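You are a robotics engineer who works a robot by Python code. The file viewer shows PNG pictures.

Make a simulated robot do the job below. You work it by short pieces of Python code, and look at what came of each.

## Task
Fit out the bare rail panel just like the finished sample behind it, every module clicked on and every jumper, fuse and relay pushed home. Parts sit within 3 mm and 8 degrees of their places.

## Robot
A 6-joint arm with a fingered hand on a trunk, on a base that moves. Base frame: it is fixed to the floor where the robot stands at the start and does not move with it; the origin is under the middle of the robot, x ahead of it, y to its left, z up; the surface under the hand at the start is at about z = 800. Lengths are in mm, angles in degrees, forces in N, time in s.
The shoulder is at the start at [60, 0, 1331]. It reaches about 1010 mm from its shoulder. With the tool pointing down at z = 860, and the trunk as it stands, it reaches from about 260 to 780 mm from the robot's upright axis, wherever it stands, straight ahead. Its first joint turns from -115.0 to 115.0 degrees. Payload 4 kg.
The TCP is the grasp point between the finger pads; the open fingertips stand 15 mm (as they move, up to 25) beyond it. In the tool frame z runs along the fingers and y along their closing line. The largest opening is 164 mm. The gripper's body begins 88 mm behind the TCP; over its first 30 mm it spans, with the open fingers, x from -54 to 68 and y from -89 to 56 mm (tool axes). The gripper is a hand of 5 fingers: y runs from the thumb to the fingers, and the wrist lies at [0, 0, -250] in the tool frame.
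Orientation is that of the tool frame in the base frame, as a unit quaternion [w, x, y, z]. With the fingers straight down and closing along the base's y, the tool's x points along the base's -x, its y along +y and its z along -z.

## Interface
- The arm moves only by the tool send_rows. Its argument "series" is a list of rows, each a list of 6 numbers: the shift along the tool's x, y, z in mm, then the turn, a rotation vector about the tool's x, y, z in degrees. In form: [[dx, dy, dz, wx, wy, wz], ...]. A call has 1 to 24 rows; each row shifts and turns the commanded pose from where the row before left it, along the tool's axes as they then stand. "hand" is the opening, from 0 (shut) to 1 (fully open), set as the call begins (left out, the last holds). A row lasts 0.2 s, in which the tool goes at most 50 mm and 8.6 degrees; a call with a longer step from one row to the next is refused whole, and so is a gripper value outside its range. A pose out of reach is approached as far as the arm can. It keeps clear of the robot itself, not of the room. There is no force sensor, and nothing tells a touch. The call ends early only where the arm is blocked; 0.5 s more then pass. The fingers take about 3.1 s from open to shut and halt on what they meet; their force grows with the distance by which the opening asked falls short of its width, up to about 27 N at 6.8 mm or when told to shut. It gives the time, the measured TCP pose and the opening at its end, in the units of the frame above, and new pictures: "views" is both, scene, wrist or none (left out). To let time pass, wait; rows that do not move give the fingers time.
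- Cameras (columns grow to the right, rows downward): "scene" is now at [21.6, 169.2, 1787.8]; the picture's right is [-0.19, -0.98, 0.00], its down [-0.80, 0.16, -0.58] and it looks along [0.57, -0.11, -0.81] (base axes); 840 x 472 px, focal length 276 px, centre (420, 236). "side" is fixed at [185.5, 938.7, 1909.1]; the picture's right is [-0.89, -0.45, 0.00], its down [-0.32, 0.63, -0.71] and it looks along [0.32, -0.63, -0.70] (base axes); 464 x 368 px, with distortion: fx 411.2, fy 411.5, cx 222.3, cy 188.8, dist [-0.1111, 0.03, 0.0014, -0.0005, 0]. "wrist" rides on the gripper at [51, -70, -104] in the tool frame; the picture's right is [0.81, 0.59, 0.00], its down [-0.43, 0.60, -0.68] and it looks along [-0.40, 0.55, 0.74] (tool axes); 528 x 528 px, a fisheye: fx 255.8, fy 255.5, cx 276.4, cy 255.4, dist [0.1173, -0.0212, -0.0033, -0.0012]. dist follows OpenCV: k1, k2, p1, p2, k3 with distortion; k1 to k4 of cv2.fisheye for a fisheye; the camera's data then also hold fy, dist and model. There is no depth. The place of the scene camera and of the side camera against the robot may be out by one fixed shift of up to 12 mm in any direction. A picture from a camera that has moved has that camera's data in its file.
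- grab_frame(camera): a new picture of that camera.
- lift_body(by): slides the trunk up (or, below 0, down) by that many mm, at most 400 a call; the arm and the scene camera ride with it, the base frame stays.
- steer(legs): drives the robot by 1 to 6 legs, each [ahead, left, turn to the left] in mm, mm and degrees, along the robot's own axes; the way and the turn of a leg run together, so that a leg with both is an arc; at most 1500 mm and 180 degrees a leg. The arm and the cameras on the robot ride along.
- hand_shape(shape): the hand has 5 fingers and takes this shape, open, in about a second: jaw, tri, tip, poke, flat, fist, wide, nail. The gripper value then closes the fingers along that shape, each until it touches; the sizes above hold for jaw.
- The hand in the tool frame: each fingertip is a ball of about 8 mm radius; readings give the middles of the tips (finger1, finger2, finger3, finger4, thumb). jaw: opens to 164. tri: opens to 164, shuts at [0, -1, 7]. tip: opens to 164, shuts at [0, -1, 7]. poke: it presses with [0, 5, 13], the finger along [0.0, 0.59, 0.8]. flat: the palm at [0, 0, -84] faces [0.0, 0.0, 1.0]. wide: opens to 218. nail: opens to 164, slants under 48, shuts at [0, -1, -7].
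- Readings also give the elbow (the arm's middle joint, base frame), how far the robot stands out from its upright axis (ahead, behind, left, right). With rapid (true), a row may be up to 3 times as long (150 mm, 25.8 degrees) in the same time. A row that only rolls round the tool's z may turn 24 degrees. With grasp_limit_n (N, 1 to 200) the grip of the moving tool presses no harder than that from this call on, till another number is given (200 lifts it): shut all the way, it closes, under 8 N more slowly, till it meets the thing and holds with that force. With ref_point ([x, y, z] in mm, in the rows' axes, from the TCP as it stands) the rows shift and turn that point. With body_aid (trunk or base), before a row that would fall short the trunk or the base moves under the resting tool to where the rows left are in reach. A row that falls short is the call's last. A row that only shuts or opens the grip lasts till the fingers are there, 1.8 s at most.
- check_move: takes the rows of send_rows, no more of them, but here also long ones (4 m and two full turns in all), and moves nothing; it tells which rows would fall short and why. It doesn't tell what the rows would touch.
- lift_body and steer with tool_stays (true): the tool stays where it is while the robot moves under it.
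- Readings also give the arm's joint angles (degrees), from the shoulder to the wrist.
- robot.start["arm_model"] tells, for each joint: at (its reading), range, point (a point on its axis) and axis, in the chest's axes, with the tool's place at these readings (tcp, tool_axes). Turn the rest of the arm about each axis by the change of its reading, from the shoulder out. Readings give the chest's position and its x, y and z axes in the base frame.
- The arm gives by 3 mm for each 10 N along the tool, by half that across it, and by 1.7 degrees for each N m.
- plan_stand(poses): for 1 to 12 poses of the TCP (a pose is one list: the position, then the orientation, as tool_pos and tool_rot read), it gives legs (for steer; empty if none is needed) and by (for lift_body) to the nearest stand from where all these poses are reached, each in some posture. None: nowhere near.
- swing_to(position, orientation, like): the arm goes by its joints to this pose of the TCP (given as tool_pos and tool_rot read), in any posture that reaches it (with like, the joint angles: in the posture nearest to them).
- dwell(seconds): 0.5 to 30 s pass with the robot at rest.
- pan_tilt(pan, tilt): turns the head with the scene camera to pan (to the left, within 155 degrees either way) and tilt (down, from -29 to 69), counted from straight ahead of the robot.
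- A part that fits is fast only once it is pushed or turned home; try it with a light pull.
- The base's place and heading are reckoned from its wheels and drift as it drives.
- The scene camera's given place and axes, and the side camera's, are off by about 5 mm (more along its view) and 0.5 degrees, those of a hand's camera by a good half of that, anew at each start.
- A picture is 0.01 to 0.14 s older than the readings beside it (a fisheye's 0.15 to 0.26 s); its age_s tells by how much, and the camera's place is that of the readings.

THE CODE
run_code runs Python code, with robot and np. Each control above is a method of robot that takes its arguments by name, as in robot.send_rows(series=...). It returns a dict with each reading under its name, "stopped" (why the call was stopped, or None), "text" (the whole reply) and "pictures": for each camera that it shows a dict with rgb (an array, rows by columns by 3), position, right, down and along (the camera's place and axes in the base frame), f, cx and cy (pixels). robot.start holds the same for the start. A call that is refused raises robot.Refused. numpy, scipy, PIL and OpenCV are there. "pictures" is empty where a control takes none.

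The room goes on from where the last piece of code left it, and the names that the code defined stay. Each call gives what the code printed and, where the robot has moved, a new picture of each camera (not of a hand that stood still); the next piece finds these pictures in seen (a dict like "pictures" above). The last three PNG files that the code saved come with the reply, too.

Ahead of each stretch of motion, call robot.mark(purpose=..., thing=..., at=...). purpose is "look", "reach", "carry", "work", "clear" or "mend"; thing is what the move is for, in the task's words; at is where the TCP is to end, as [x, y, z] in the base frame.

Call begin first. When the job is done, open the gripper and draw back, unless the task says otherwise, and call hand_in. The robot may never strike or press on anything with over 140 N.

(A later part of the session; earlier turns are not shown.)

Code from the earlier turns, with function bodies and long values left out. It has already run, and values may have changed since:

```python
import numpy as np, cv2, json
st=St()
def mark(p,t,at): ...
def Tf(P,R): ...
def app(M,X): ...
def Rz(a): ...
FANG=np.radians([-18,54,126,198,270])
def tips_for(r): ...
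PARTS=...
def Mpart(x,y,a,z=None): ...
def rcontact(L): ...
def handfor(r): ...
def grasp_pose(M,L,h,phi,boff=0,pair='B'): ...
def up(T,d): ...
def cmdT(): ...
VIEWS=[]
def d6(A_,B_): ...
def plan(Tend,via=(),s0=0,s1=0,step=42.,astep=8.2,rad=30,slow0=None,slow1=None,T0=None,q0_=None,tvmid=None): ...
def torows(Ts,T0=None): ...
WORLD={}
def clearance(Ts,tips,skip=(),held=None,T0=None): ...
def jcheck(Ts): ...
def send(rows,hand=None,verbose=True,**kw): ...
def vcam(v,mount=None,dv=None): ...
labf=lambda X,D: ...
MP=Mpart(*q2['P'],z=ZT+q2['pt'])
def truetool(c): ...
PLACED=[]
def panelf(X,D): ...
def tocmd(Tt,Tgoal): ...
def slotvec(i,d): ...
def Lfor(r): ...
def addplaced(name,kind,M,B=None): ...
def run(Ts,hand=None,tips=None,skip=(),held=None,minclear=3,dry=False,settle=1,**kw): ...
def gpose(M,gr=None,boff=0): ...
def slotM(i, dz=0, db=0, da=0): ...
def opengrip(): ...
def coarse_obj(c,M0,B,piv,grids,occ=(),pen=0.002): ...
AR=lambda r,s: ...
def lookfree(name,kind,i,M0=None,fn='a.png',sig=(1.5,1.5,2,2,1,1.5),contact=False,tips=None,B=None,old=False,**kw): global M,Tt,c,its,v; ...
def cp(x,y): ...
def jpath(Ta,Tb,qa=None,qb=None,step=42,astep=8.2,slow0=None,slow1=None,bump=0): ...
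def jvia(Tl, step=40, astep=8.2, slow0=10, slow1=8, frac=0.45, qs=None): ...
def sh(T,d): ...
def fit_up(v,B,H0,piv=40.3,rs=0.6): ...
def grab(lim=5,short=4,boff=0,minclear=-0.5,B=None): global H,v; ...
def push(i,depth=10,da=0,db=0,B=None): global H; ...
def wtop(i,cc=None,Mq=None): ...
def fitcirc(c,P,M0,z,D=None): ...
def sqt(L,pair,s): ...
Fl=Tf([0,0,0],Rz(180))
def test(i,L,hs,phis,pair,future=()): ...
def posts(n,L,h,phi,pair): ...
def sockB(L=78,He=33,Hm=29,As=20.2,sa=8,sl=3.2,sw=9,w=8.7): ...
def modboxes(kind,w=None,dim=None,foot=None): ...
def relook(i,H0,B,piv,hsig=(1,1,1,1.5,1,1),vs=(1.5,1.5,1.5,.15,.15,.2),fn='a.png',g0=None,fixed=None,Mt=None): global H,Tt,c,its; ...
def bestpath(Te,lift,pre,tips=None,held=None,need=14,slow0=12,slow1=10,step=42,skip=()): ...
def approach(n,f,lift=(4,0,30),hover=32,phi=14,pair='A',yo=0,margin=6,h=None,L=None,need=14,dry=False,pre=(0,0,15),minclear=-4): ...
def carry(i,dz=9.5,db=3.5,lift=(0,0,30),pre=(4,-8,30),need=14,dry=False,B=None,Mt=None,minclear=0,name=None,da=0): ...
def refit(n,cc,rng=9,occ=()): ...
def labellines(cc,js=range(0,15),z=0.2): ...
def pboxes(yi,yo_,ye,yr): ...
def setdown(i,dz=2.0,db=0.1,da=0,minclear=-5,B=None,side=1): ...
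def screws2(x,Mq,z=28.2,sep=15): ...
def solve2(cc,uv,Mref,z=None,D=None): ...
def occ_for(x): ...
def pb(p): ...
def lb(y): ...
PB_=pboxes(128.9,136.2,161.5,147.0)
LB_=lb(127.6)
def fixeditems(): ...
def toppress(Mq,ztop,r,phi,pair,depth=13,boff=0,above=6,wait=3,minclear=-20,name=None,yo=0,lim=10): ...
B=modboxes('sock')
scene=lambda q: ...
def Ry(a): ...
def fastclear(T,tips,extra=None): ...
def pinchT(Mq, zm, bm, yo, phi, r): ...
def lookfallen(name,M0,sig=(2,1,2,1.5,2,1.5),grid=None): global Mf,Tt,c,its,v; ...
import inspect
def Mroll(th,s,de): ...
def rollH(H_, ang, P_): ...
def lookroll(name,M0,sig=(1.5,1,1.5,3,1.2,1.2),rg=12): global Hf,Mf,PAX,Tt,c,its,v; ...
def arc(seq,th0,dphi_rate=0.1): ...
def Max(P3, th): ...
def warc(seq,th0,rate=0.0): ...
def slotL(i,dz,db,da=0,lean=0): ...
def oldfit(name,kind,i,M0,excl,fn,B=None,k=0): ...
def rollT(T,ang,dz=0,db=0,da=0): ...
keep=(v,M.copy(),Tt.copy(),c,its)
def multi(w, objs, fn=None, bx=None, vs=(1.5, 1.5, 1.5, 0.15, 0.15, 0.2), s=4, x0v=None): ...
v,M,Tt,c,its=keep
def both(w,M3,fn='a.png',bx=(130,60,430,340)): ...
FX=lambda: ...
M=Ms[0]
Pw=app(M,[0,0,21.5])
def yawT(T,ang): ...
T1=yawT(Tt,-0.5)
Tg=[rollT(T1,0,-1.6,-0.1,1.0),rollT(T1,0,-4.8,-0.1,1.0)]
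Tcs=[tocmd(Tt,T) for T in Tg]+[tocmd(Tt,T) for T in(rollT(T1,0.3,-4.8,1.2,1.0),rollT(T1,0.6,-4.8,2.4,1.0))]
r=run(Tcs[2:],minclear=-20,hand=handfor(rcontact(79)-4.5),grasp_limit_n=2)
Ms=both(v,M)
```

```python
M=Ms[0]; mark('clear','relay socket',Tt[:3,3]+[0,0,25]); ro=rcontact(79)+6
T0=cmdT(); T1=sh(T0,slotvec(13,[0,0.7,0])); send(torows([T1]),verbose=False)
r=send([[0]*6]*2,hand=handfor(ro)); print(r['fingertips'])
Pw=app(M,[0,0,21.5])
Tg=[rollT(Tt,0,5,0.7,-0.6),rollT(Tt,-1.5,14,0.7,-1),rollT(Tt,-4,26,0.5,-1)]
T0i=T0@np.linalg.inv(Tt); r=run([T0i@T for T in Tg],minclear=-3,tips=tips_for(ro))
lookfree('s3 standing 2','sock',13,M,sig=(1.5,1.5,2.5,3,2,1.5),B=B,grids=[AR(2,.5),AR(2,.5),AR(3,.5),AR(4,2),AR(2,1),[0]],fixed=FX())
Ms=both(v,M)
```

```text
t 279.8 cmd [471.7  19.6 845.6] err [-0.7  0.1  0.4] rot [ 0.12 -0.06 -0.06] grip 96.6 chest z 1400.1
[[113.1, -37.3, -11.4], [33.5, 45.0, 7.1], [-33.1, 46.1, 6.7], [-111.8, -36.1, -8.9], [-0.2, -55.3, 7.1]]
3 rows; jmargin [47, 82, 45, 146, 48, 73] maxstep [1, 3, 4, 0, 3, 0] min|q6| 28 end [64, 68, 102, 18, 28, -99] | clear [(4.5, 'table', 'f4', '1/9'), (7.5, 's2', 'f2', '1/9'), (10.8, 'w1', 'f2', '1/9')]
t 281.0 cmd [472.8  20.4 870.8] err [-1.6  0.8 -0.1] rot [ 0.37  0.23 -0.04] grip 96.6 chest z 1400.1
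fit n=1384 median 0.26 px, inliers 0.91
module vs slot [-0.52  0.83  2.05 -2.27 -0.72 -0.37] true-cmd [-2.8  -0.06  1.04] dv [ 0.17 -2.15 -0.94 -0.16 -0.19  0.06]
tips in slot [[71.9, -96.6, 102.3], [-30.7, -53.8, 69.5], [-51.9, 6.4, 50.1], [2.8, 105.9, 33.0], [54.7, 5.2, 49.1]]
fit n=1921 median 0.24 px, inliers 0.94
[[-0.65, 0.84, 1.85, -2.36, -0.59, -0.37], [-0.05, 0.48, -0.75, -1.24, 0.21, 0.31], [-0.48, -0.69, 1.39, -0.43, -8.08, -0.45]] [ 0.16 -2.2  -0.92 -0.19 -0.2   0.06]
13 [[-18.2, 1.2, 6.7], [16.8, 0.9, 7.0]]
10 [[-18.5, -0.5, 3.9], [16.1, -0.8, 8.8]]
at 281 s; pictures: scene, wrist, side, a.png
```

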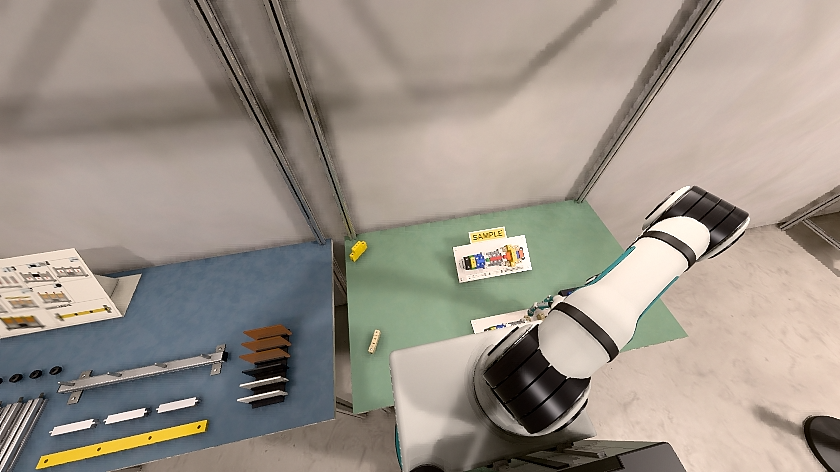

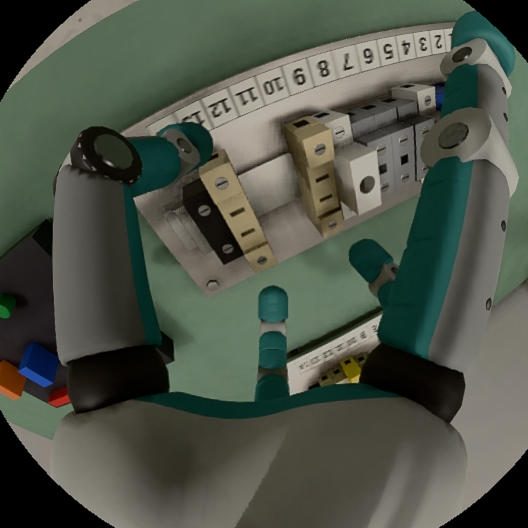

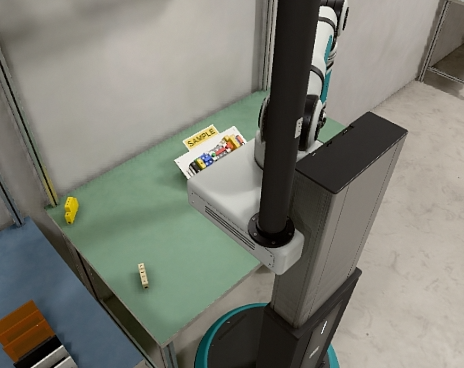

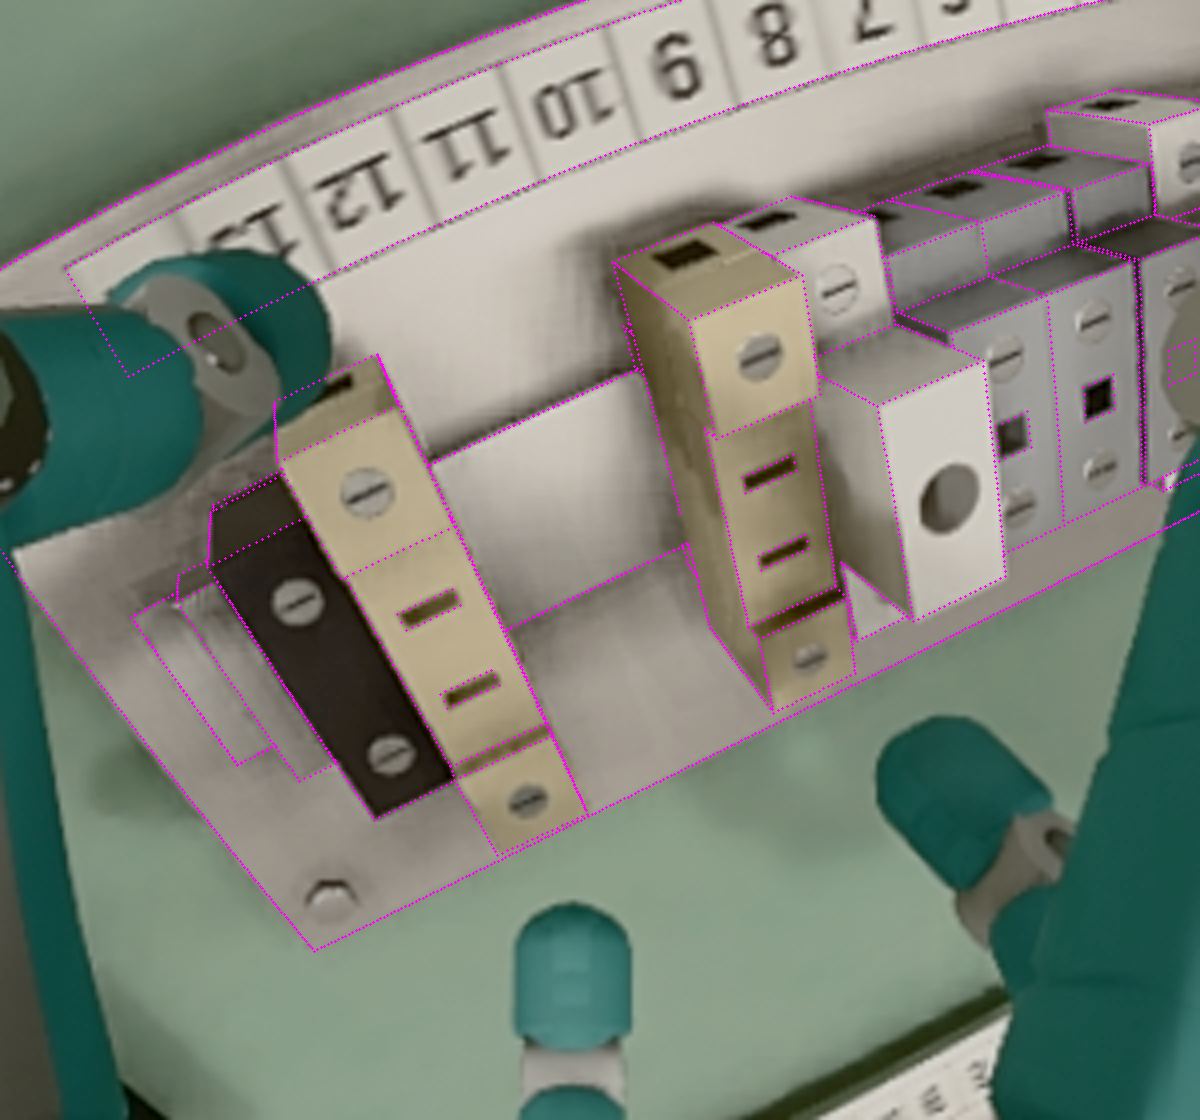

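```python
M=Ms[0]; M3=M.copy(); Ms2=Ms[2].copy(); WORLD['s2']=(Ms2,B)
Mq=slotM(13,dz=2.3,db=1.7,da=-0.3); st.obj='s3'
Tp=grasp_pose(Mq@Fl,Lfor(34),32.8+7,-8,0,'B'); print(app(np.linalg.inv(slotM(13))@Tp,tips_for(34)).round(1).tolist())
toppress(Mq,32.8,34,8,'B',depth=15,above=6,wait=3,name='relay socket',lim=10)
lookfree('s3 top press','sock',13,slotM(13,db=1.2),contact=True,sig=(1,1.5,2.5,2,1.5,1),B=B,grids=[AR(1,.5),AR(2,.5),AR(3,.5),AR(2,2),AR(2,1),[0]],fixed=FX())
Ms=both(v,M)
```

```text
[[69.1, -100.8, 74.5], [-20.3, -35.9, 47.4], [-32.6, 1.7, 42.1], [-0.3, 110.6, 44.8], [32.0, 1.7, 42.1]]
to press [-3.   1.5  5.1  3.6 -9.7 -0.5]
hover clear [(14.9, 'k2', 'th', '1/1'), (16.9, 's2', 'f2', '1/1')] touch [(7.3, 'k2', 'th', '1/1'), (9.3, 's2', 'f2', '1/1')]
9 rows; jmargin [49, 84, 38, 146, 58, 74] maxstep [1, 1, 2, 1, 5, 1] min|q6| 12 end [61, 69, 106, 18, 12, -97] | clear [(0.5, 'k2', 'th', '27/27'), (1.1, 's2', 'f2', '27/27'), (14.4, 'w1', 'f2', '27/27')]
t 283.4 cmd [475.2  19.8 844.2] err [ 0.7 -1.1 12.2] rot [-0.9   0.12  0.43] grip 53.5 chest z 1400.0
[[102.8, -33.2, -0.9], [17.1, 25.5, 4.3], [-13.6, 22.3, 1.9], [-99.1, -33.4, -1.0], [-0.1, -24.5, 1.9]]
fit n=901 median 0.26 px, inliers 0.85
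module vs slot [-0.26  1.98 -1.22  2.2  -0.59  0.14] true-cmd [-2.64 -2.26 11.2 ] dv [-0.44 -2.65  0.33 -0.37 -0.1   0.03]
tips in slot [[63.6, -91.9, 56.3], [-19.3, -30.2, 43.9], [-25.9, 0.0, 42.7], [-0.2, 98.3, 33.4], [22.7, 2.0, 42.2]]
fit n=1319 median 0.23 px, inliers 0.89
[[-0.18, 1.85, -1.21, 2.18, -0.84, 0.19], [0.21, 0.7, -0.61, 0.04, -0.04, 0.07], [-0.46, -0.4, 1.6, -0.1, -7.9, -0.48]] [-0.33 -2.62  0.33 -0.37 -0.12  0.05]
13 [[-17.7, 1.6, 3.5], [17.2, 1.7, 4.0]]
10 [[-18.5, -0.2, 4.1], [16.2, -0.5, 9.0]]
at 283 s; pictures: scene, wrist, side, a.png
```

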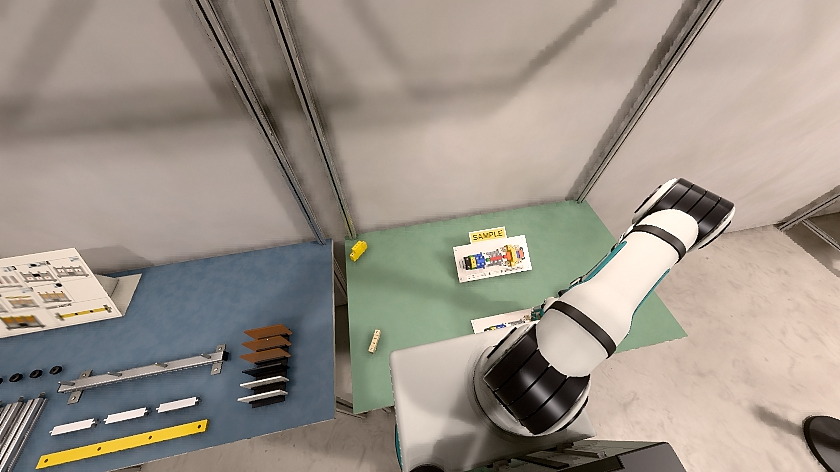

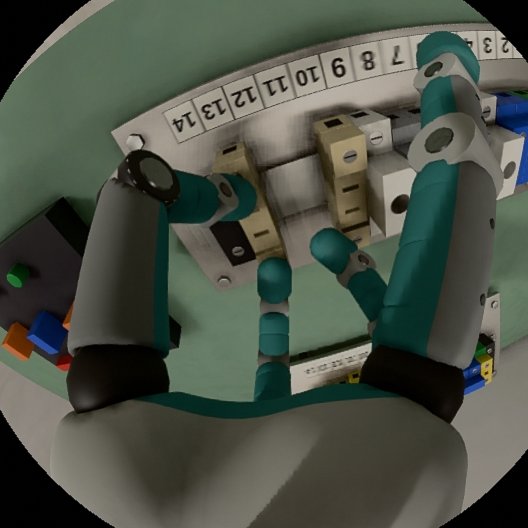

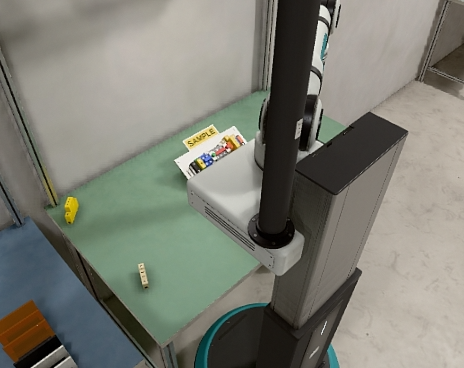

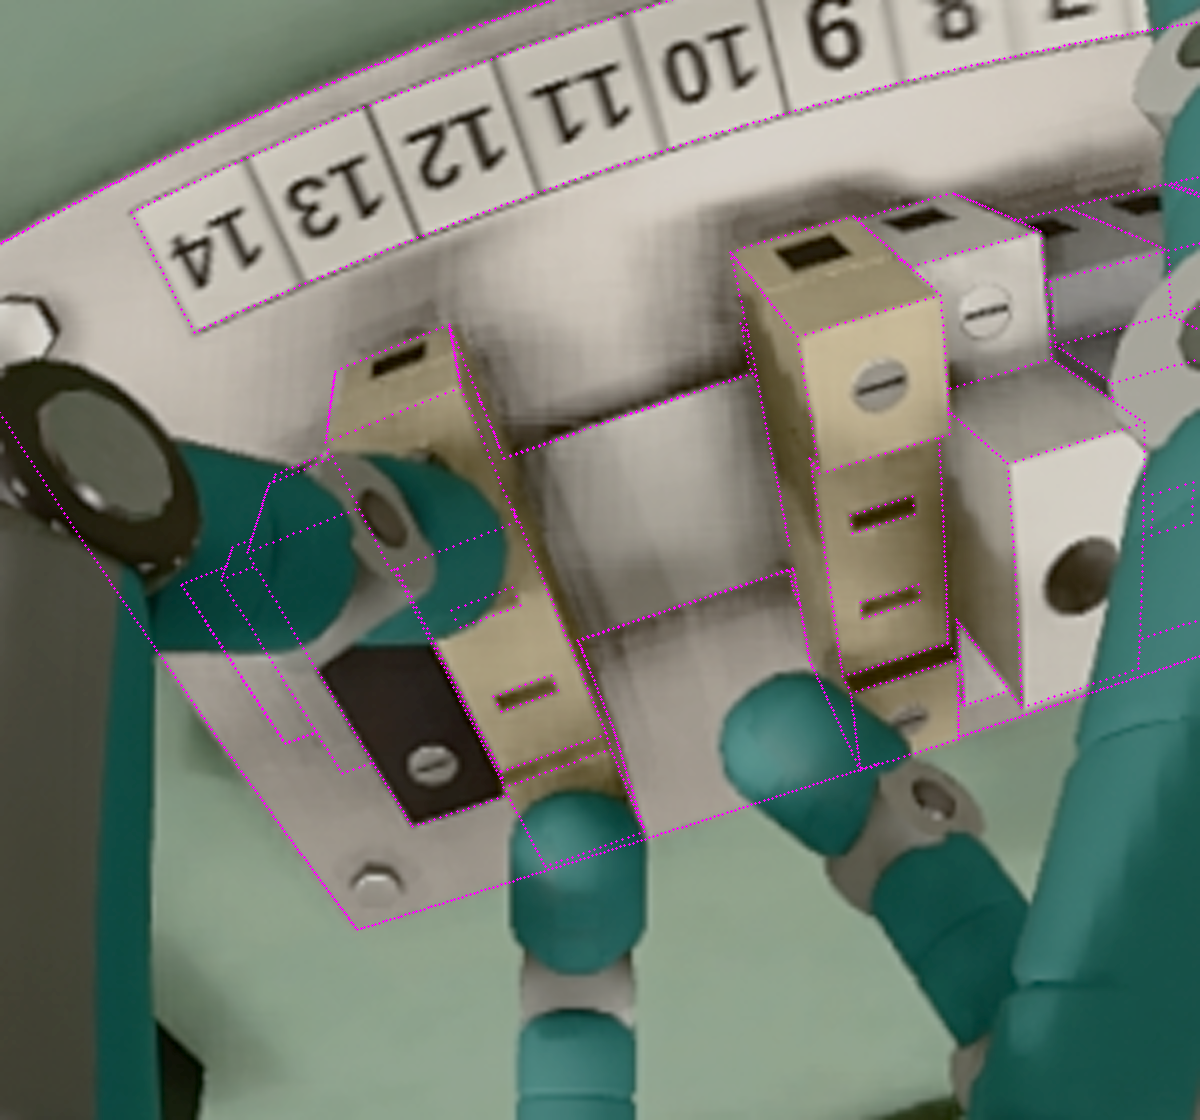

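```python
addplaced('s3','sock',slotM(13,db=1.35),B)
Ms2=Ms[2].copy(); WORLD['s2']=(Ms2,B)
for phi in(-6,-9,-12,-15):
    Mq=slotM(10,dz=0,db=-0.4,da=-0.5); Tp=grasp_pose(Mq@Fl,Lfor(34),32.8+7,-phi,0,'A')
    print(phi,app(np.linalg.inv(slotM(10))@Tp,tips_for(34)).round(0).tolist()); 
    tl=np.array([[100*np.cos(FANG[0]),100*np.sin(FANG[0]),-1],[26*np.cos(FANG[1]),26*np.sin(FANG[1]),2],[31*np.cos(FANG[2]),31*np.sin(FANG[2]),4.5],[100*np.cos(FANG[3]),100*np.sin(FANG[3]),-1],[0,-25,2]])
    print('   ',clearance([up(Tp,12),Tp],tips_for(34),skip=('s2',))[:3],clearance([up(Tp,-3)],tl,skip=('s2',))[:2],jcheck([Tp]))
w=[w for w in VIEWS if w['name']=='s2 press'][0]; print(app(np.linalg.inv(slotM(10))@truetool(vcam(w,dv=w['dv'])),w['tips']).round(0).tolist())
```

```text
-6 [[-0.0, -109.0, 46.0], [-33.0, -0.0, 40.0], [-20.0, 37.0, 44.0], [69.0, 103.0, 69.0], [32.0, -0.0, 40.0]]
    [(-7.3, 'b2', 'f1', '4/4'), (-1.9, 'w2', 'f1', '4/4'), (-1.0, 'b1', 'f1', '4/4')] [(-8.3, 'w2', 'f1', '1/1'), (-2.6, 'g2', 'f1', '1/1')] jmargin [58, 84, 26, 146, 69, 118] maxstep [7, 1, 13, 2, 23, 42] min|q6| 12 end [54, 66, 121, 18, -12, -54]
-9 [[-0.0, -109.0, 41.0], [-33.0, -0.0, 40.0], [-20.0, 37.0, 46.0], [69.0, 101.0, 74.0], [32.0, -0.0, 40.0]]
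    [(-8.1, 'b2', 'f1', '4/4'), (-3.5, 'w2', 'f1', '4/4'), (-1.2, 'b1', 'f1', '3/4')] [(-8.4, 'w2', 'f1', '1/1'), (-3.3, 'g2', 'f1', '1/1')] jmargin [60, 84, 25, 143, 65, 118] maxstep [9, 1, 14, 4, 27, 41] min|q6| 12 end [52, 66, 122, 21, -16, -54]
-12 [[-0.0, -109.0, 35.0], [-33.0, -0.0, 40.0], [-20.0, 37.0, 48.0], [69.0, 100.0, 79.0], [32.0, -0.0, 40.0]]
    [(-8.2, 'b2', 'f1', '4/4'), (-4.8, 'w2', 'f1', '4/4'), (-1.1, 'b1', 'f1', '4/4')] [(-8.5, 'w2', 'f1', '1/1'), (-4.1, 'g2', 'f1', '1/1')] jmargin [61, 84, 24, 141, 61, 117] maxstep [10, 1, 15, 6, 32, 41] min|q6| 12 end [51, 66, 123, 23, -20, -55]
-15 [[-0.0, -109.0, 29.0], [-33.0, -0.0, 40.0], [-20.0, 36.0, 50.0], [69.0, 97.0, 84.0], [32.0, -0.0, 40.0]]
    [(-8.4, 'b2', 'f1', '4/4'), (-6.7, 'w2', 'f1', '4/4'), (-0.7, 'b1', 'f1', '1/4')] [(-8.9, 'w2', 'f1', '1/1'), (-4.7, 'g2', 'f1', '1/1')] jmargin [63, 85, 23, 139, 57, 117] maxstep [12, 0, 16, 8, 36, 41] min|q6| 12 end [49, 67, 124, 25, -24, -55]
[[-1.0, -98.0, 78.0], [-36.0, -2.0, 42.0], [-21.0, 40.0, 32.0], [66.0, 101.0, 29.0], [36.0, -1.0, 42.0]]
at 283 s; pictures: none, as the robot has not moved
```

```python
for phi in(9,12,15):
    Mq=slotM(10,dz=0,db=-0.6,da=-0.5); Tp=grasp_pose(Mq@Fl,Lfor(34),32.8+7,-phi,0,'A')
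    print(phi,app(np.linalg.inv(slotM(10))@Tp,tips_for(34)).round(0).tolist()); 
    print('   ',clearance([up(Tp,12),Tp],tips_for(34),skip=('s2',))[:3],clearance([up(Tp,-3)],tl,skip=('s2',))[:2],jcheck([Tp]))
Tp=grasp_pose(Mq@Fl,Lfor(34),32.8+7,-13,0,'A')
Tfree=cmdT(); Tfree[:3,3]+=[-2.7,-0.5,1.0]   # true tool once unloaded, at this command
corr_=lambda T:sh(T,[2.7,0.5,-1.0])
Th=corr_(up(Tp,15)); Ts=plan(Th,via=[st.P+[0,0,30],(st.P+Th[:3,3])/2*[1,1,0]+[0,0,st.P[2]+34]],step=20,slow0=9,slow1=8,s0=18,rad=12)
for T in Ts: print(T[:3,3].round(0),clearance([sh(T,[-2.7,-0.5,1])],tips_for(34))[:2])
print(jcheck(Ts))
```

```text
9 [[-0.0, -104.0, 74.0], [-33.0, -1.0, 40.0], [-20.0, 37.0, 34.0], [69.0, 107.0, 41.0], [32.0, -1.0, 40.0]]
    [(0.3, 's3', 'f3', '4/4'), (4.7, 'w1', 'f2', '4/4'), (13.8, 'w2', 'f1', '4/4')] [(-2.8, 'w2', 'f1', '1/1'), (1.4, 's3', 'f3', '1/1')] jmargin [53, 85, 35, 137, 71, 104] maxstep [1, 0, 4, 10, 1, 28] min|q6| 10 end [59, 67, 112, 27, 10, -68]
12 [[-0.0, -102.0, 80.0], [-33.0, -1.0, 40.0], [-20.0, 37.0, 32.0], [69.0, 107.0, 35.0], [32.0, -1.0, 40.0]]
    [(-0.9, 's3', 'f3', '4/4'), (4.7, 'w1', 'f2', '4/4'), (15.7, 'k2', 'f3', '4/4')] [(-0.1, 's3', 'f3', '1/1'), (1.7, 'w2', 'f1', '1/1')] jmargin [52, 86, 37, 140, 67, 106] maxstep [1, 1, 2, 8, 3, 29] min|q6| 12 end [60, 68, 110, 24, 14, -66]
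15 [[-0.0, -100.0, 85.0], [-33.0, -1.0, 40.0], [-20.0, 36.0, 30.0], [69.0, 106.0, 30.0], [32.0, -1.0, 40.0]]
    [(-2.4, 's3', 'f3', '4/4'), (4.7, 'w1', 'f2', '4/4'), (13.9, 'k2', 'f3', '4/4')] [(-1.7, 's3', 'f3', '1/1'), (5.7, 'w1', 'th', '1/1')] jmargin [51, 86, 40, 141, 62, 106] maxstep [0, 1, 1, 6, 7, 30] min|q6| 12 end [61, 68, 107, 23, 19, -66]
[475.  20. 857.] [(-1.4, 's3', 'f3', '1/1'), (7.2, 'k2', 'th', '1/1')]
[475.  21. 869.] [(10.6, 's3', 'f3', '1/1'), (17.3, 'k2', 'f3', '1/1')]
[475.  28. 876.] [(16.5, 's3', 'f3', '1/1'), (20.6, 'w1', 'f2', '1/1')]
[475.  38. 876.] [(15.9, 's3', 'f3', '1/1'), (16.4, 'w1', 'f2', '1/1')]
[475.  47. 873.] [(11.4, 's2', 'th', '1/1'), (11.7, 's3', 'f3', '1/1')]
[475.  55. 868.] [(7.5, 's2', 'th', '1/1'), (8.4, 'w1', 'th', '1/1')]
jmargin [51, 82, 36, 141, 64, 76] maxstep [0, 2, 1, 2, 2, 7] min|q6| 12 end [60, 66, 110, 23, 17, -65]
at 283 s; pictures: none, as the robot has not moved
```

```python
Mq=slotM(10,dz=0,db=-2.0,da=-0.5); rp=32.5; Tp=grasp_pose(Mq@Fl,Lfor(rp),32.8+7,-12.5,0,'A')
print(clearance([up(Tp,12),Tp],tips_for(rp),skip=('s2',))[:3])
Th=corr_(up(Tp,15)); Ts=plan(Th,via=[st.P+[0,0,30],(st.P+Th[:3,3])/2*[1,1,0]+[0,0,st.P[2]+34]],step=20,slow0=9,slow1=8,s0=18,rad=12)
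mark('mend','relay socket',Tp[:3,3])
r=run(Ts,hand=handfor(rp),tips=tips_for(rp),minclear=-9); print(r['fingertips'])
PLACED[:]=[p for p in PLACED if p[0]!='s2']
lookfree('s2 again','sock',10,Ms2,sig=(1.5,1.5,2,2,2,1),B=B,grids=[AR(1,.5),AR(1,.5),AR(1,.5),[0],AR(2,1),[0]])
q,Ms,c_=multi(v,[('s3',WORLD['s3'],(1,1,2,2,1.5,1)),('k2',WORLD['k2'],(.5,1,1,1,1,.5)),('s2',(M,B),(1.5,1.5,2,2,2,1))],'a.png',(130,60,430,340)); print([d6(slotM(i),m).round(2).tolist() for i,m in zip((13,14,10),Ms)])
```

```text
[(1.2, 's3', 'f3', '4/4'), (3.7, 'w1', 'f2', '4/4'), (17.7, 'k2', 'f3', '4/4')]
6 rows; jmargin [51, 82, 36, 140, 65, 76] maxstep [0, 2, 1, 2, 1, 7] min|q6| 12 end [60, 65, 111, 24, 16, -65] | clear [(-8.1, 's3', 'f3', '1/18'), (1.4, 'k2', 'th', '1/18'), (3.7, 's2', 'f2', '1/18')]
t 285.1 cmd [475.5  57.2 868.2] err [-0.5  1.4  0.8] rot [ 0.    0.2  -0.04] grip 49.9 chest z 1400.8
[[113.2, -37.2, -10.8], [18.1, 25.5, 6.9], [-18.8, 25.9, 5.9], [-113.2, -37.0, -11.0], [0.7, -33.6, 6.0]]
fit n=1387 median 0.26 px, inliers 0.86
module vs slot [-0.19  0.43  1.48 -0.05 -7.93 -0.28] true-cmd [-2.77  0.6   0.67] dv [-0.9  -2.31 -0.22 -0.23 -0.16 -0.41]
tips in slot [[0.6, -106.0, 94.5], [-30.2, -2.6, 53.9], [-19.4, 32.1, 47.4], [69.2, 104.9, 48.9], [31.4, -3.8, 55.1]]
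fit n=1696 median 0.24 px, inliers 0.88
[[-0.85, 1.72, -2.0, -0.21, 0.26, 0.16], [0.07, 0.61, -0.57, -0.66, -0.49, 0.25], [-0.32, 0.23, 1.15, -0.34, -7.86, -0.15]]
at 285 s; pictures: scene, wrist, side, a.png
```

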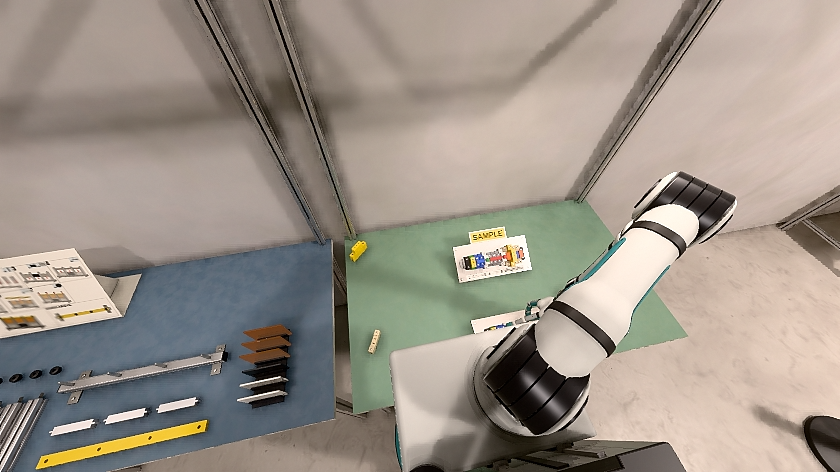

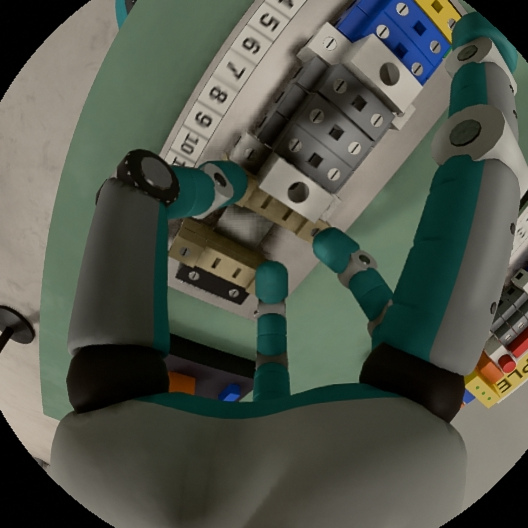

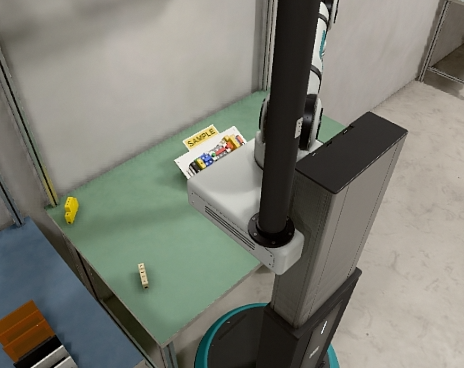

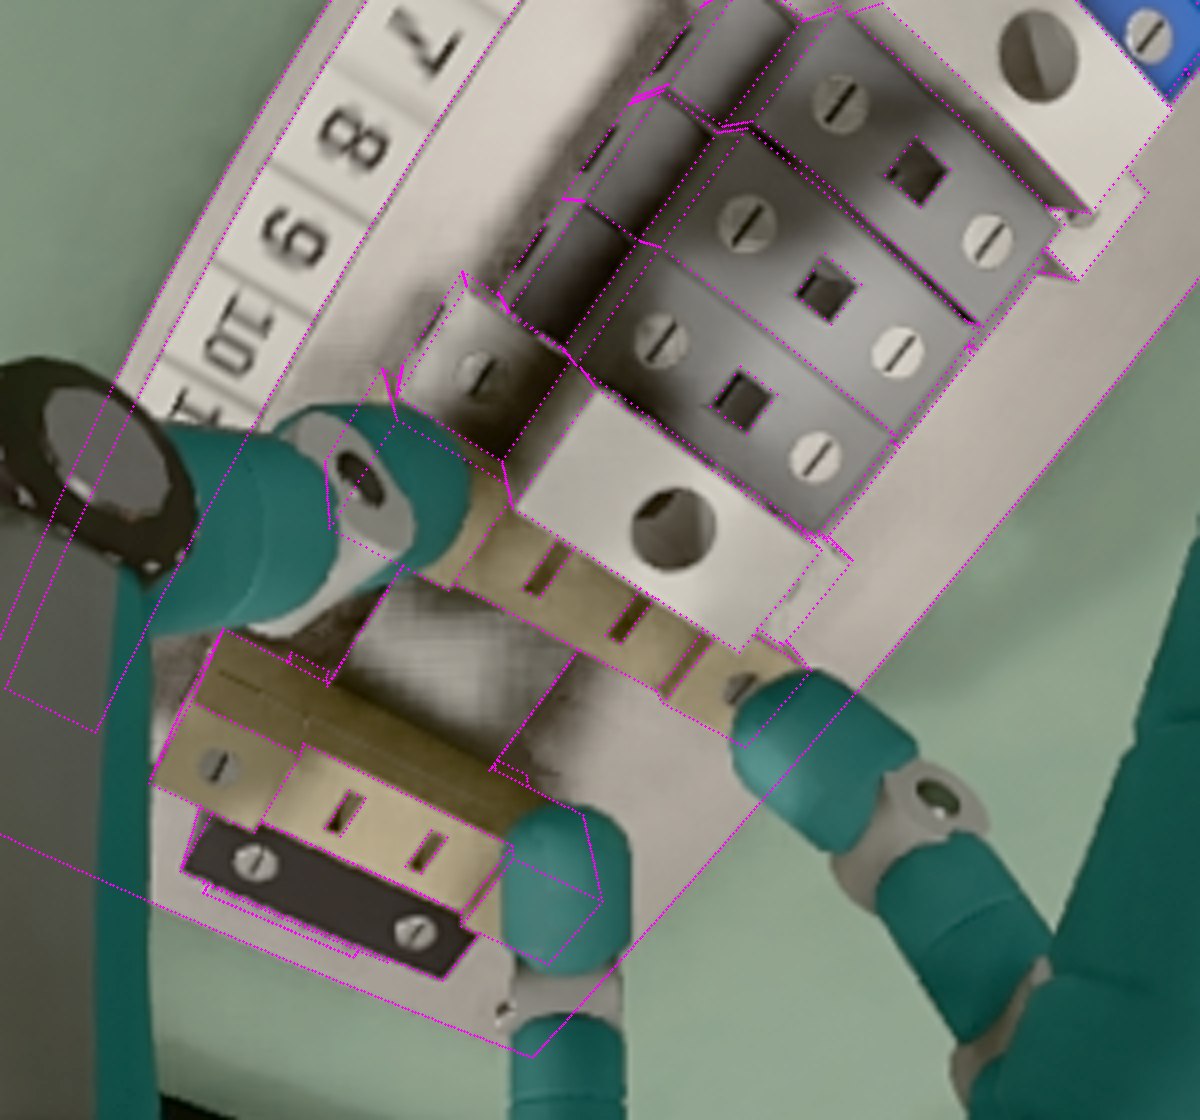

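```python
Ms2=M.copy(); Mq=slotM(10,dz=-1,db=-1.6,da=-0.5); Tp=grasp_pose(Mq@Fl,Lfor(rp),32.8+7,-12.5,0,'A'); Tc=tocmd(Tt,Tp)
mark('mend','relay socket',Tp[:3,3])
r=run([up(Tc,z) for z in(11,7.5,4.5,1.5,-1.5,-4.5,-7.5,-10.5)],tips=tips_for(rp),minclear=-20); print(r['fingertips'])
lookfree('s2 repress','sock',10,slotM(10,dz=-1,db=0),contact=True,sig=(1,1.5,2,2,3,1),B=B,grids=[AR(1,.5),AR(1,.5),AR(2,.5),[0],AR(8,1),[0]])
q,Ms,c_=multi(v,[('s3',WORLD['s3'],(1,1,2,2,1.5,1)),('k2',WORLD['k2'],(.5,1,1,1,1,.5)),('s2',(M,B),(1.5,1.5,2,2,2,1))],'a.png',(130,60,430,340)); print([d6(slotM(i),m).round(2).tolist() for i,m in zip((13,14,10),Ms)])
```

```text
8 rows; jmargin [52, 84, 37, 139, 65, 106] maxstep [0, 1, 2, 0, 1, 0] min|q6| 15 end [60, 70, 108, 25, 15, -66] | clear [(-8.2, 's2', 'th', '23/24'), (-7.4, 's3', 'f3', '24/24'), (0.2, 'w1', 'th', '24/24')]
t 287.3 cmd [475.5  55.8 842.1] err [-3.4  2.3 10.4] rot [0.47 0.68 0.22] grip 51.4 chest z 1400.5
[[102.3, -33.2, -0.7], [16.4, 19.5, 2.2], [-14.4, 18.6, 3.0], [-102.3, -33.3, -1.5], [-0.5, -26.9, 3.0]]
fit n=1199 median 0.29 px, inliers 0.84
module vs slot [-0.78  0.15  0.44  0.21  1.98  0.64] true-cmd [-5.14  1.62 12.68] dv [-0.65 -1.17 -2.01 -0.3  -0.17 -0.16]
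tips in slot [[1.7, -96.1, 69.2], [-21.7, -1.3, 44.3], [-11.3, 26.8, 37.1], [65.3, 93.7, 27.0], [27.7, 0.2, 43.5]]
fit n=1489 median 0.23 px, inliers 0.90
[[0.06, 0.98, -0.66, 0.07, -0.6, -0.45], [0.04, 0.67, -0.59, -0.02, -0.53, 0.03], [-0.91, 0.01, 0.04, 0.02, 2.04, 0.7]]
at 287 s; pictures: scene, wrist, side, a.png
```

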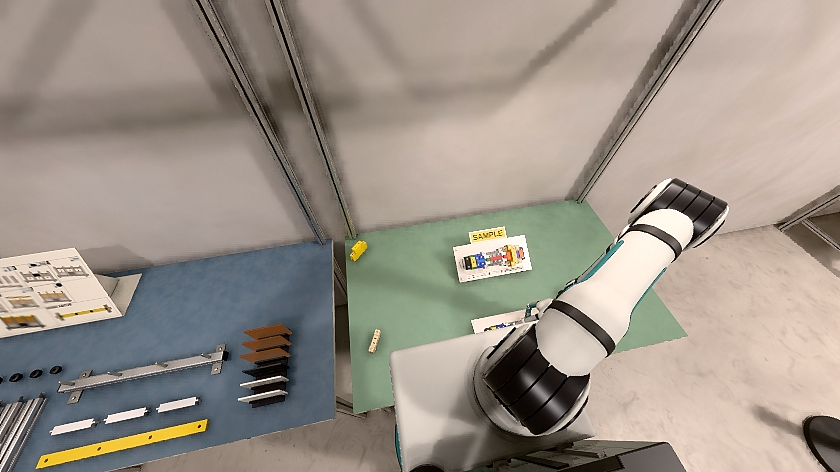

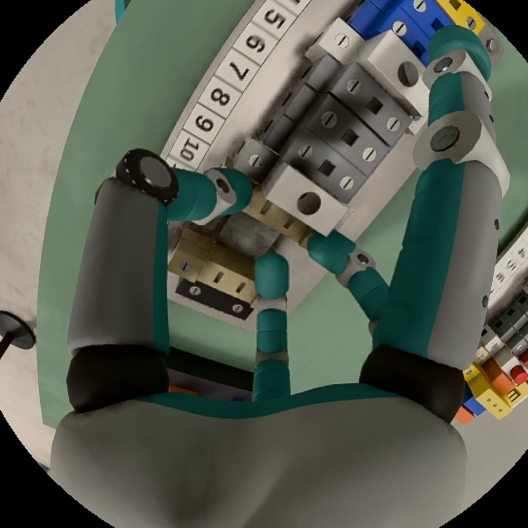

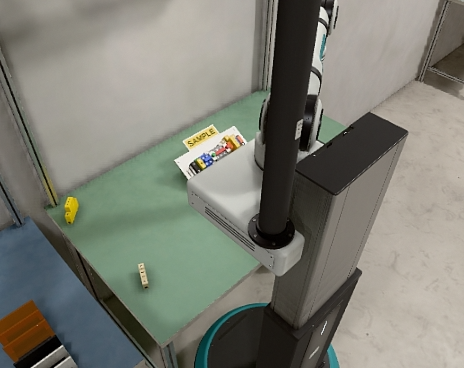

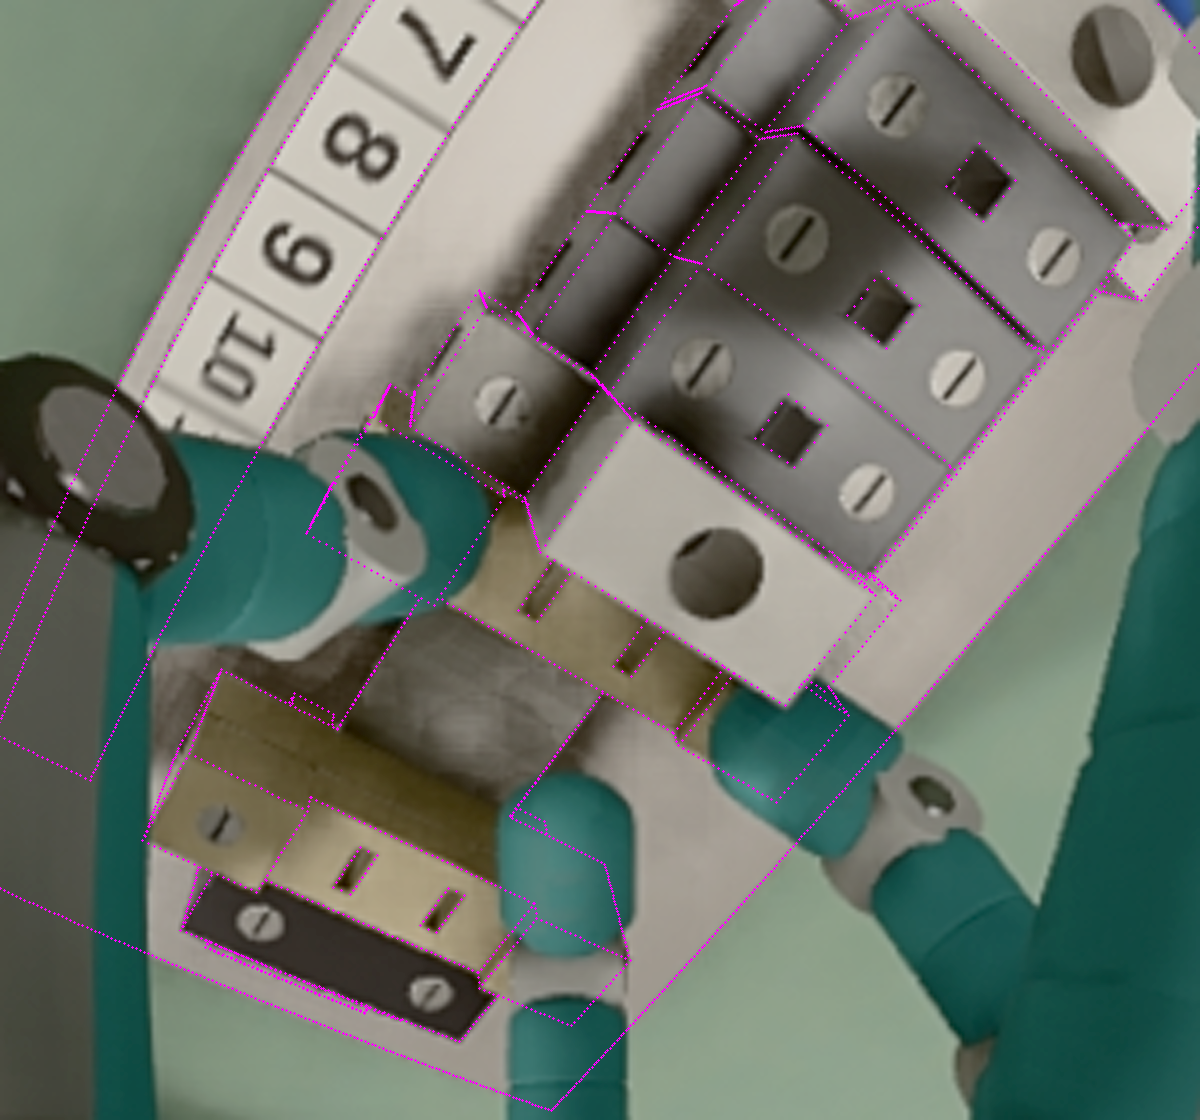

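```python
mark('clear','relay socket',st.P+[0,0,27]); T0=cmdT()
r=run([up(T0,z) for z in(8,18,28)],tips=tips_for(rp),minclear=-20); print(r['fingertips'])
lookfree('s2 after','sock',10,slotM(10,dz=-1,db=0),sig=(1,1.5,2,2,3,1),B=B,grids=[AR(1,.5),AR(1,.5),AR(2,.5),[0],AR(8,1),[0]])
q,Ms,c_=multi(v,[('s3',WORLD['s3'],(1,1,2,2,1.5,1)),('k2',WORLD['k2'],(.5,1,1,1,1,.5)),('s2',(M,B),(1.5,1.5,2,2,2,1))],'a.png',(130,60,430,340)); print([d6(slotM(i),m).round(2).tolist() for i,m in zip((13,14,10),Ms)])
for i,m in((13,Ms[0]),(10,Ms[2])): print(i,app(np.linalg.inv(slotM(i))@m,[[-17.5,0,5],[17.5,0,5],[-8,0,29],[8,0,29]]).round(1).tolist())
```

```text
3 rows; jmargin [52, 83, 36, 140, 65, 106] maxstep [0, 2, 1, 3, 1, 3] min|q6| 16 end [60, 65, 111, 23, 16, -64] | clear [(-8.2, 's2', 'th', '1/9'), (-6.0, 's3', 'f3', '1/9'), (0.2, 'w1', 'th', '1/9')]
t 288.3 cmd [475.5  55.8 870.1] err [-0.2  2.1  0.7] rot [-0.18  0.18  0.27] grip 49.9 chest z 1399.9
[[111.0, -36.2, -9.5], [19.3, 26.2, 5.3], [-18.6, 26.2, 6.4], [-111.7, -37.3, -9.5], [-1.0, -32.6, 5.6]]
fit n=1300 median 0.28 px, inliers 0.85
module vs slot [-0.38  0.69 -0.96  0.17  0.34  0.37] true-cmd [-2.67  0.14 -0.61] dv [-2.14 -1.95  0.52 -0.21 -0.11 -0.13]
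tips in slot [[-0.3, -102.0, 93.6], [-31.4, -1.2, 56.2], [-19.8, 33.8, 47.4], [69.3, 104.6, 48.1], [30.8, -0.1, 55.7]]
fit n=1631 median 0.24 px, inliers 0.87
[[-0.69, 1.8, -1.52, 0.62, 0.53, 0.39], [0.03, 0.67, -0.63, -0.07, -0.29, 0.17], [-0.58, 0.55, -1.29, 0.02, 0.67, 0.44]]
13 [[-18.1, 1.6, 3.6], [16.9, 1.9, 3.3], [-8.4, 1.4, 27.6], [7.6, 1.5, 27.4]]
10 [[-18.0, 0.4, 3.9], [17.0, 0.7, 3.5], [-8.2, 0.5, 27.8], [7.8, 0.6, 27.6]]
at 288 s; pictures: scene, wrist, side, a.png
```

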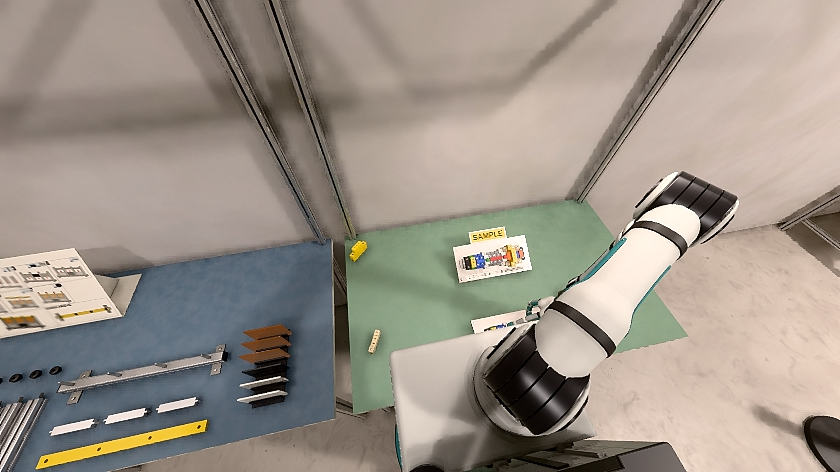

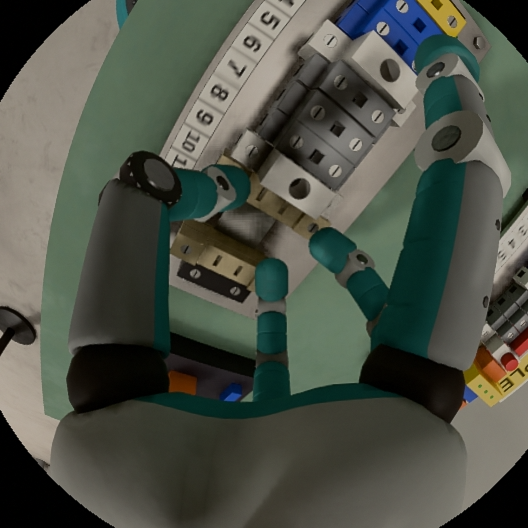

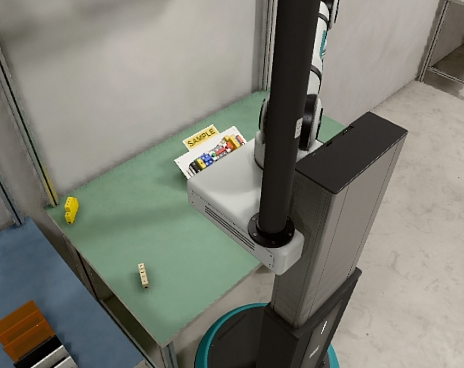

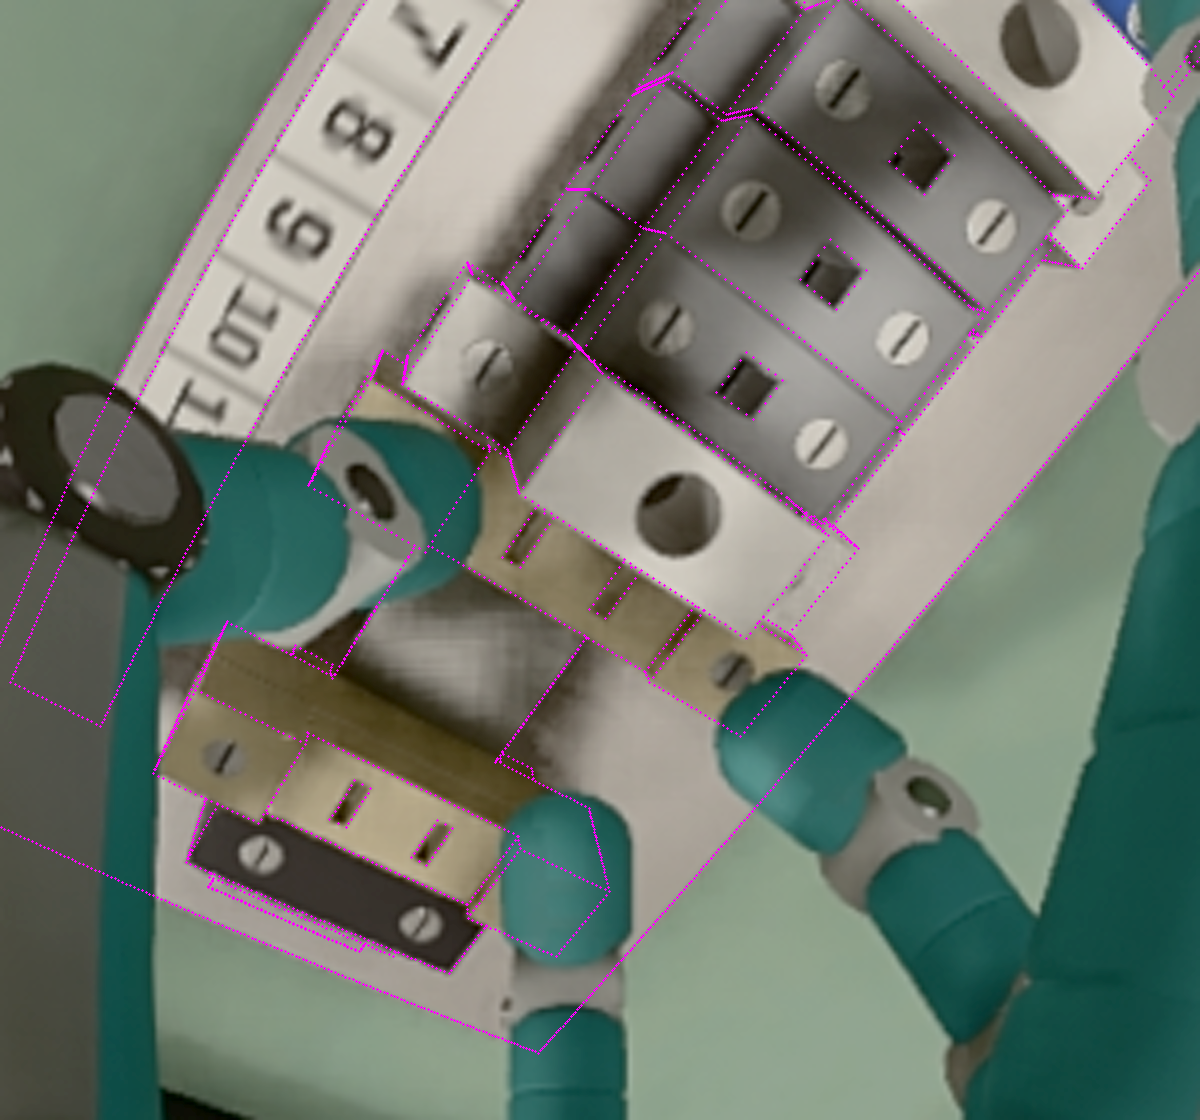

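```python
PLACED[:]=[p for p in PLACED if p[0] not in('s2','s3')]
addplaced('s2','sock',slotM(10,dz=-1.1,db=0.25,da=-0.4),B); addplaced('s3','sock',slotM(13,dz=-1.2,db=1.5,da=-0.4),B)
print(PARTS['s1'],WORLD['s1'][0][:3,3]); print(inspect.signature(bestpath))
for yo in(4,-4):
    st.pair='B'; st.yo=yo; st.gr=(79,28.5,-16); Mo=Mpart(*PARTS['s1'][1:3],PARTS['s1'][3]); Tg=gpose(Mo); Hh=np.linalg.inv(Tg)@Mo@Fl
    T=slotL(12,2,0.5,0,3)@np.linalg.inv(Hh); tp=tips_for(49); tp[[0,3]]=[[105,-34,-4],[-105,-34,-4]]; tp[1,:2]*=46/49
    print(yo,app(np.linalg.inv(slotM(12))@T,tp).round(1).tolist(),clearance([up(T,20),up(T,10),T],tp),jcheck([T]))
approach('s1',0,lift=(0,0,40),phi=-16,pair='B',yo=4,h=28.5,dry=True)
```

```text
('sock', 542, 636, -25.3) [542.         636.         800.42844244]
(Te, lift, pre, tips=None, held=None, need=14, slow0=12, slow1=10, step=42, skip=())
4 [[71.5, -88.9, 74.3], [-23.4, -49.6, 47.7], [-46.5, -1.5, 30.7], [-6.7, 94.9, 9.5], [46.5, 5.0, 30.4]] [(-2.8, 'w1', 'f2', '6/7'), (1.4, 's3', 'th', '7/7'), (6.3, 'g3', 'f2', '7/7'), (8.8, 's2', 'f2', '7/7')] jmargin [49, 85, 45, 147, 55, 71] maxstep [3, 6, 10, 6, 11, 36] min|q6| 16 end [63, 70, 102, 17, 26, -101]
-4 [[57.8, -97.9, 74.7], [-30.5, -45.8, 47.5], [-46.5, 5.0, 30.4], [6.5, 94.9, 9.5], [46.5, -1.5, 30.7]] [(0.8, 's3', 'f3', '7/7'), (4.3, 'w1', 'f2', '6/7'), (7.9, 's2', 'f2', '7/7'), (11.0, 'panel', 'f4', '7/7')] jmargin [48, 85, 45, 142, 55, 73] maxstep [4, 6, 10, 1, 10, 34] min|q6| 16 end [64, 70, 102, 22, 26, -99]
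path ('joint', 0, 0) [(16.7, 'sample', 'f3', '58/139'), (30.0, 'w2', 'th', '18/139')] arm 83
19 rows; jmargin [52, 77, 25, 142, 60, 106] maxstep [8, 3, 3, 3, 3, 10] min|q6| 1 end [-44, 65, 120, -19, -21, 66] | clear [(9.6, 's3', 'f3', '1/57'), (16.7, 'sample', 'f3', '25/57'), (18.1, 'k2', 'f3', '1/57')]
at 288 s; pictures: scene, wrist, side
```

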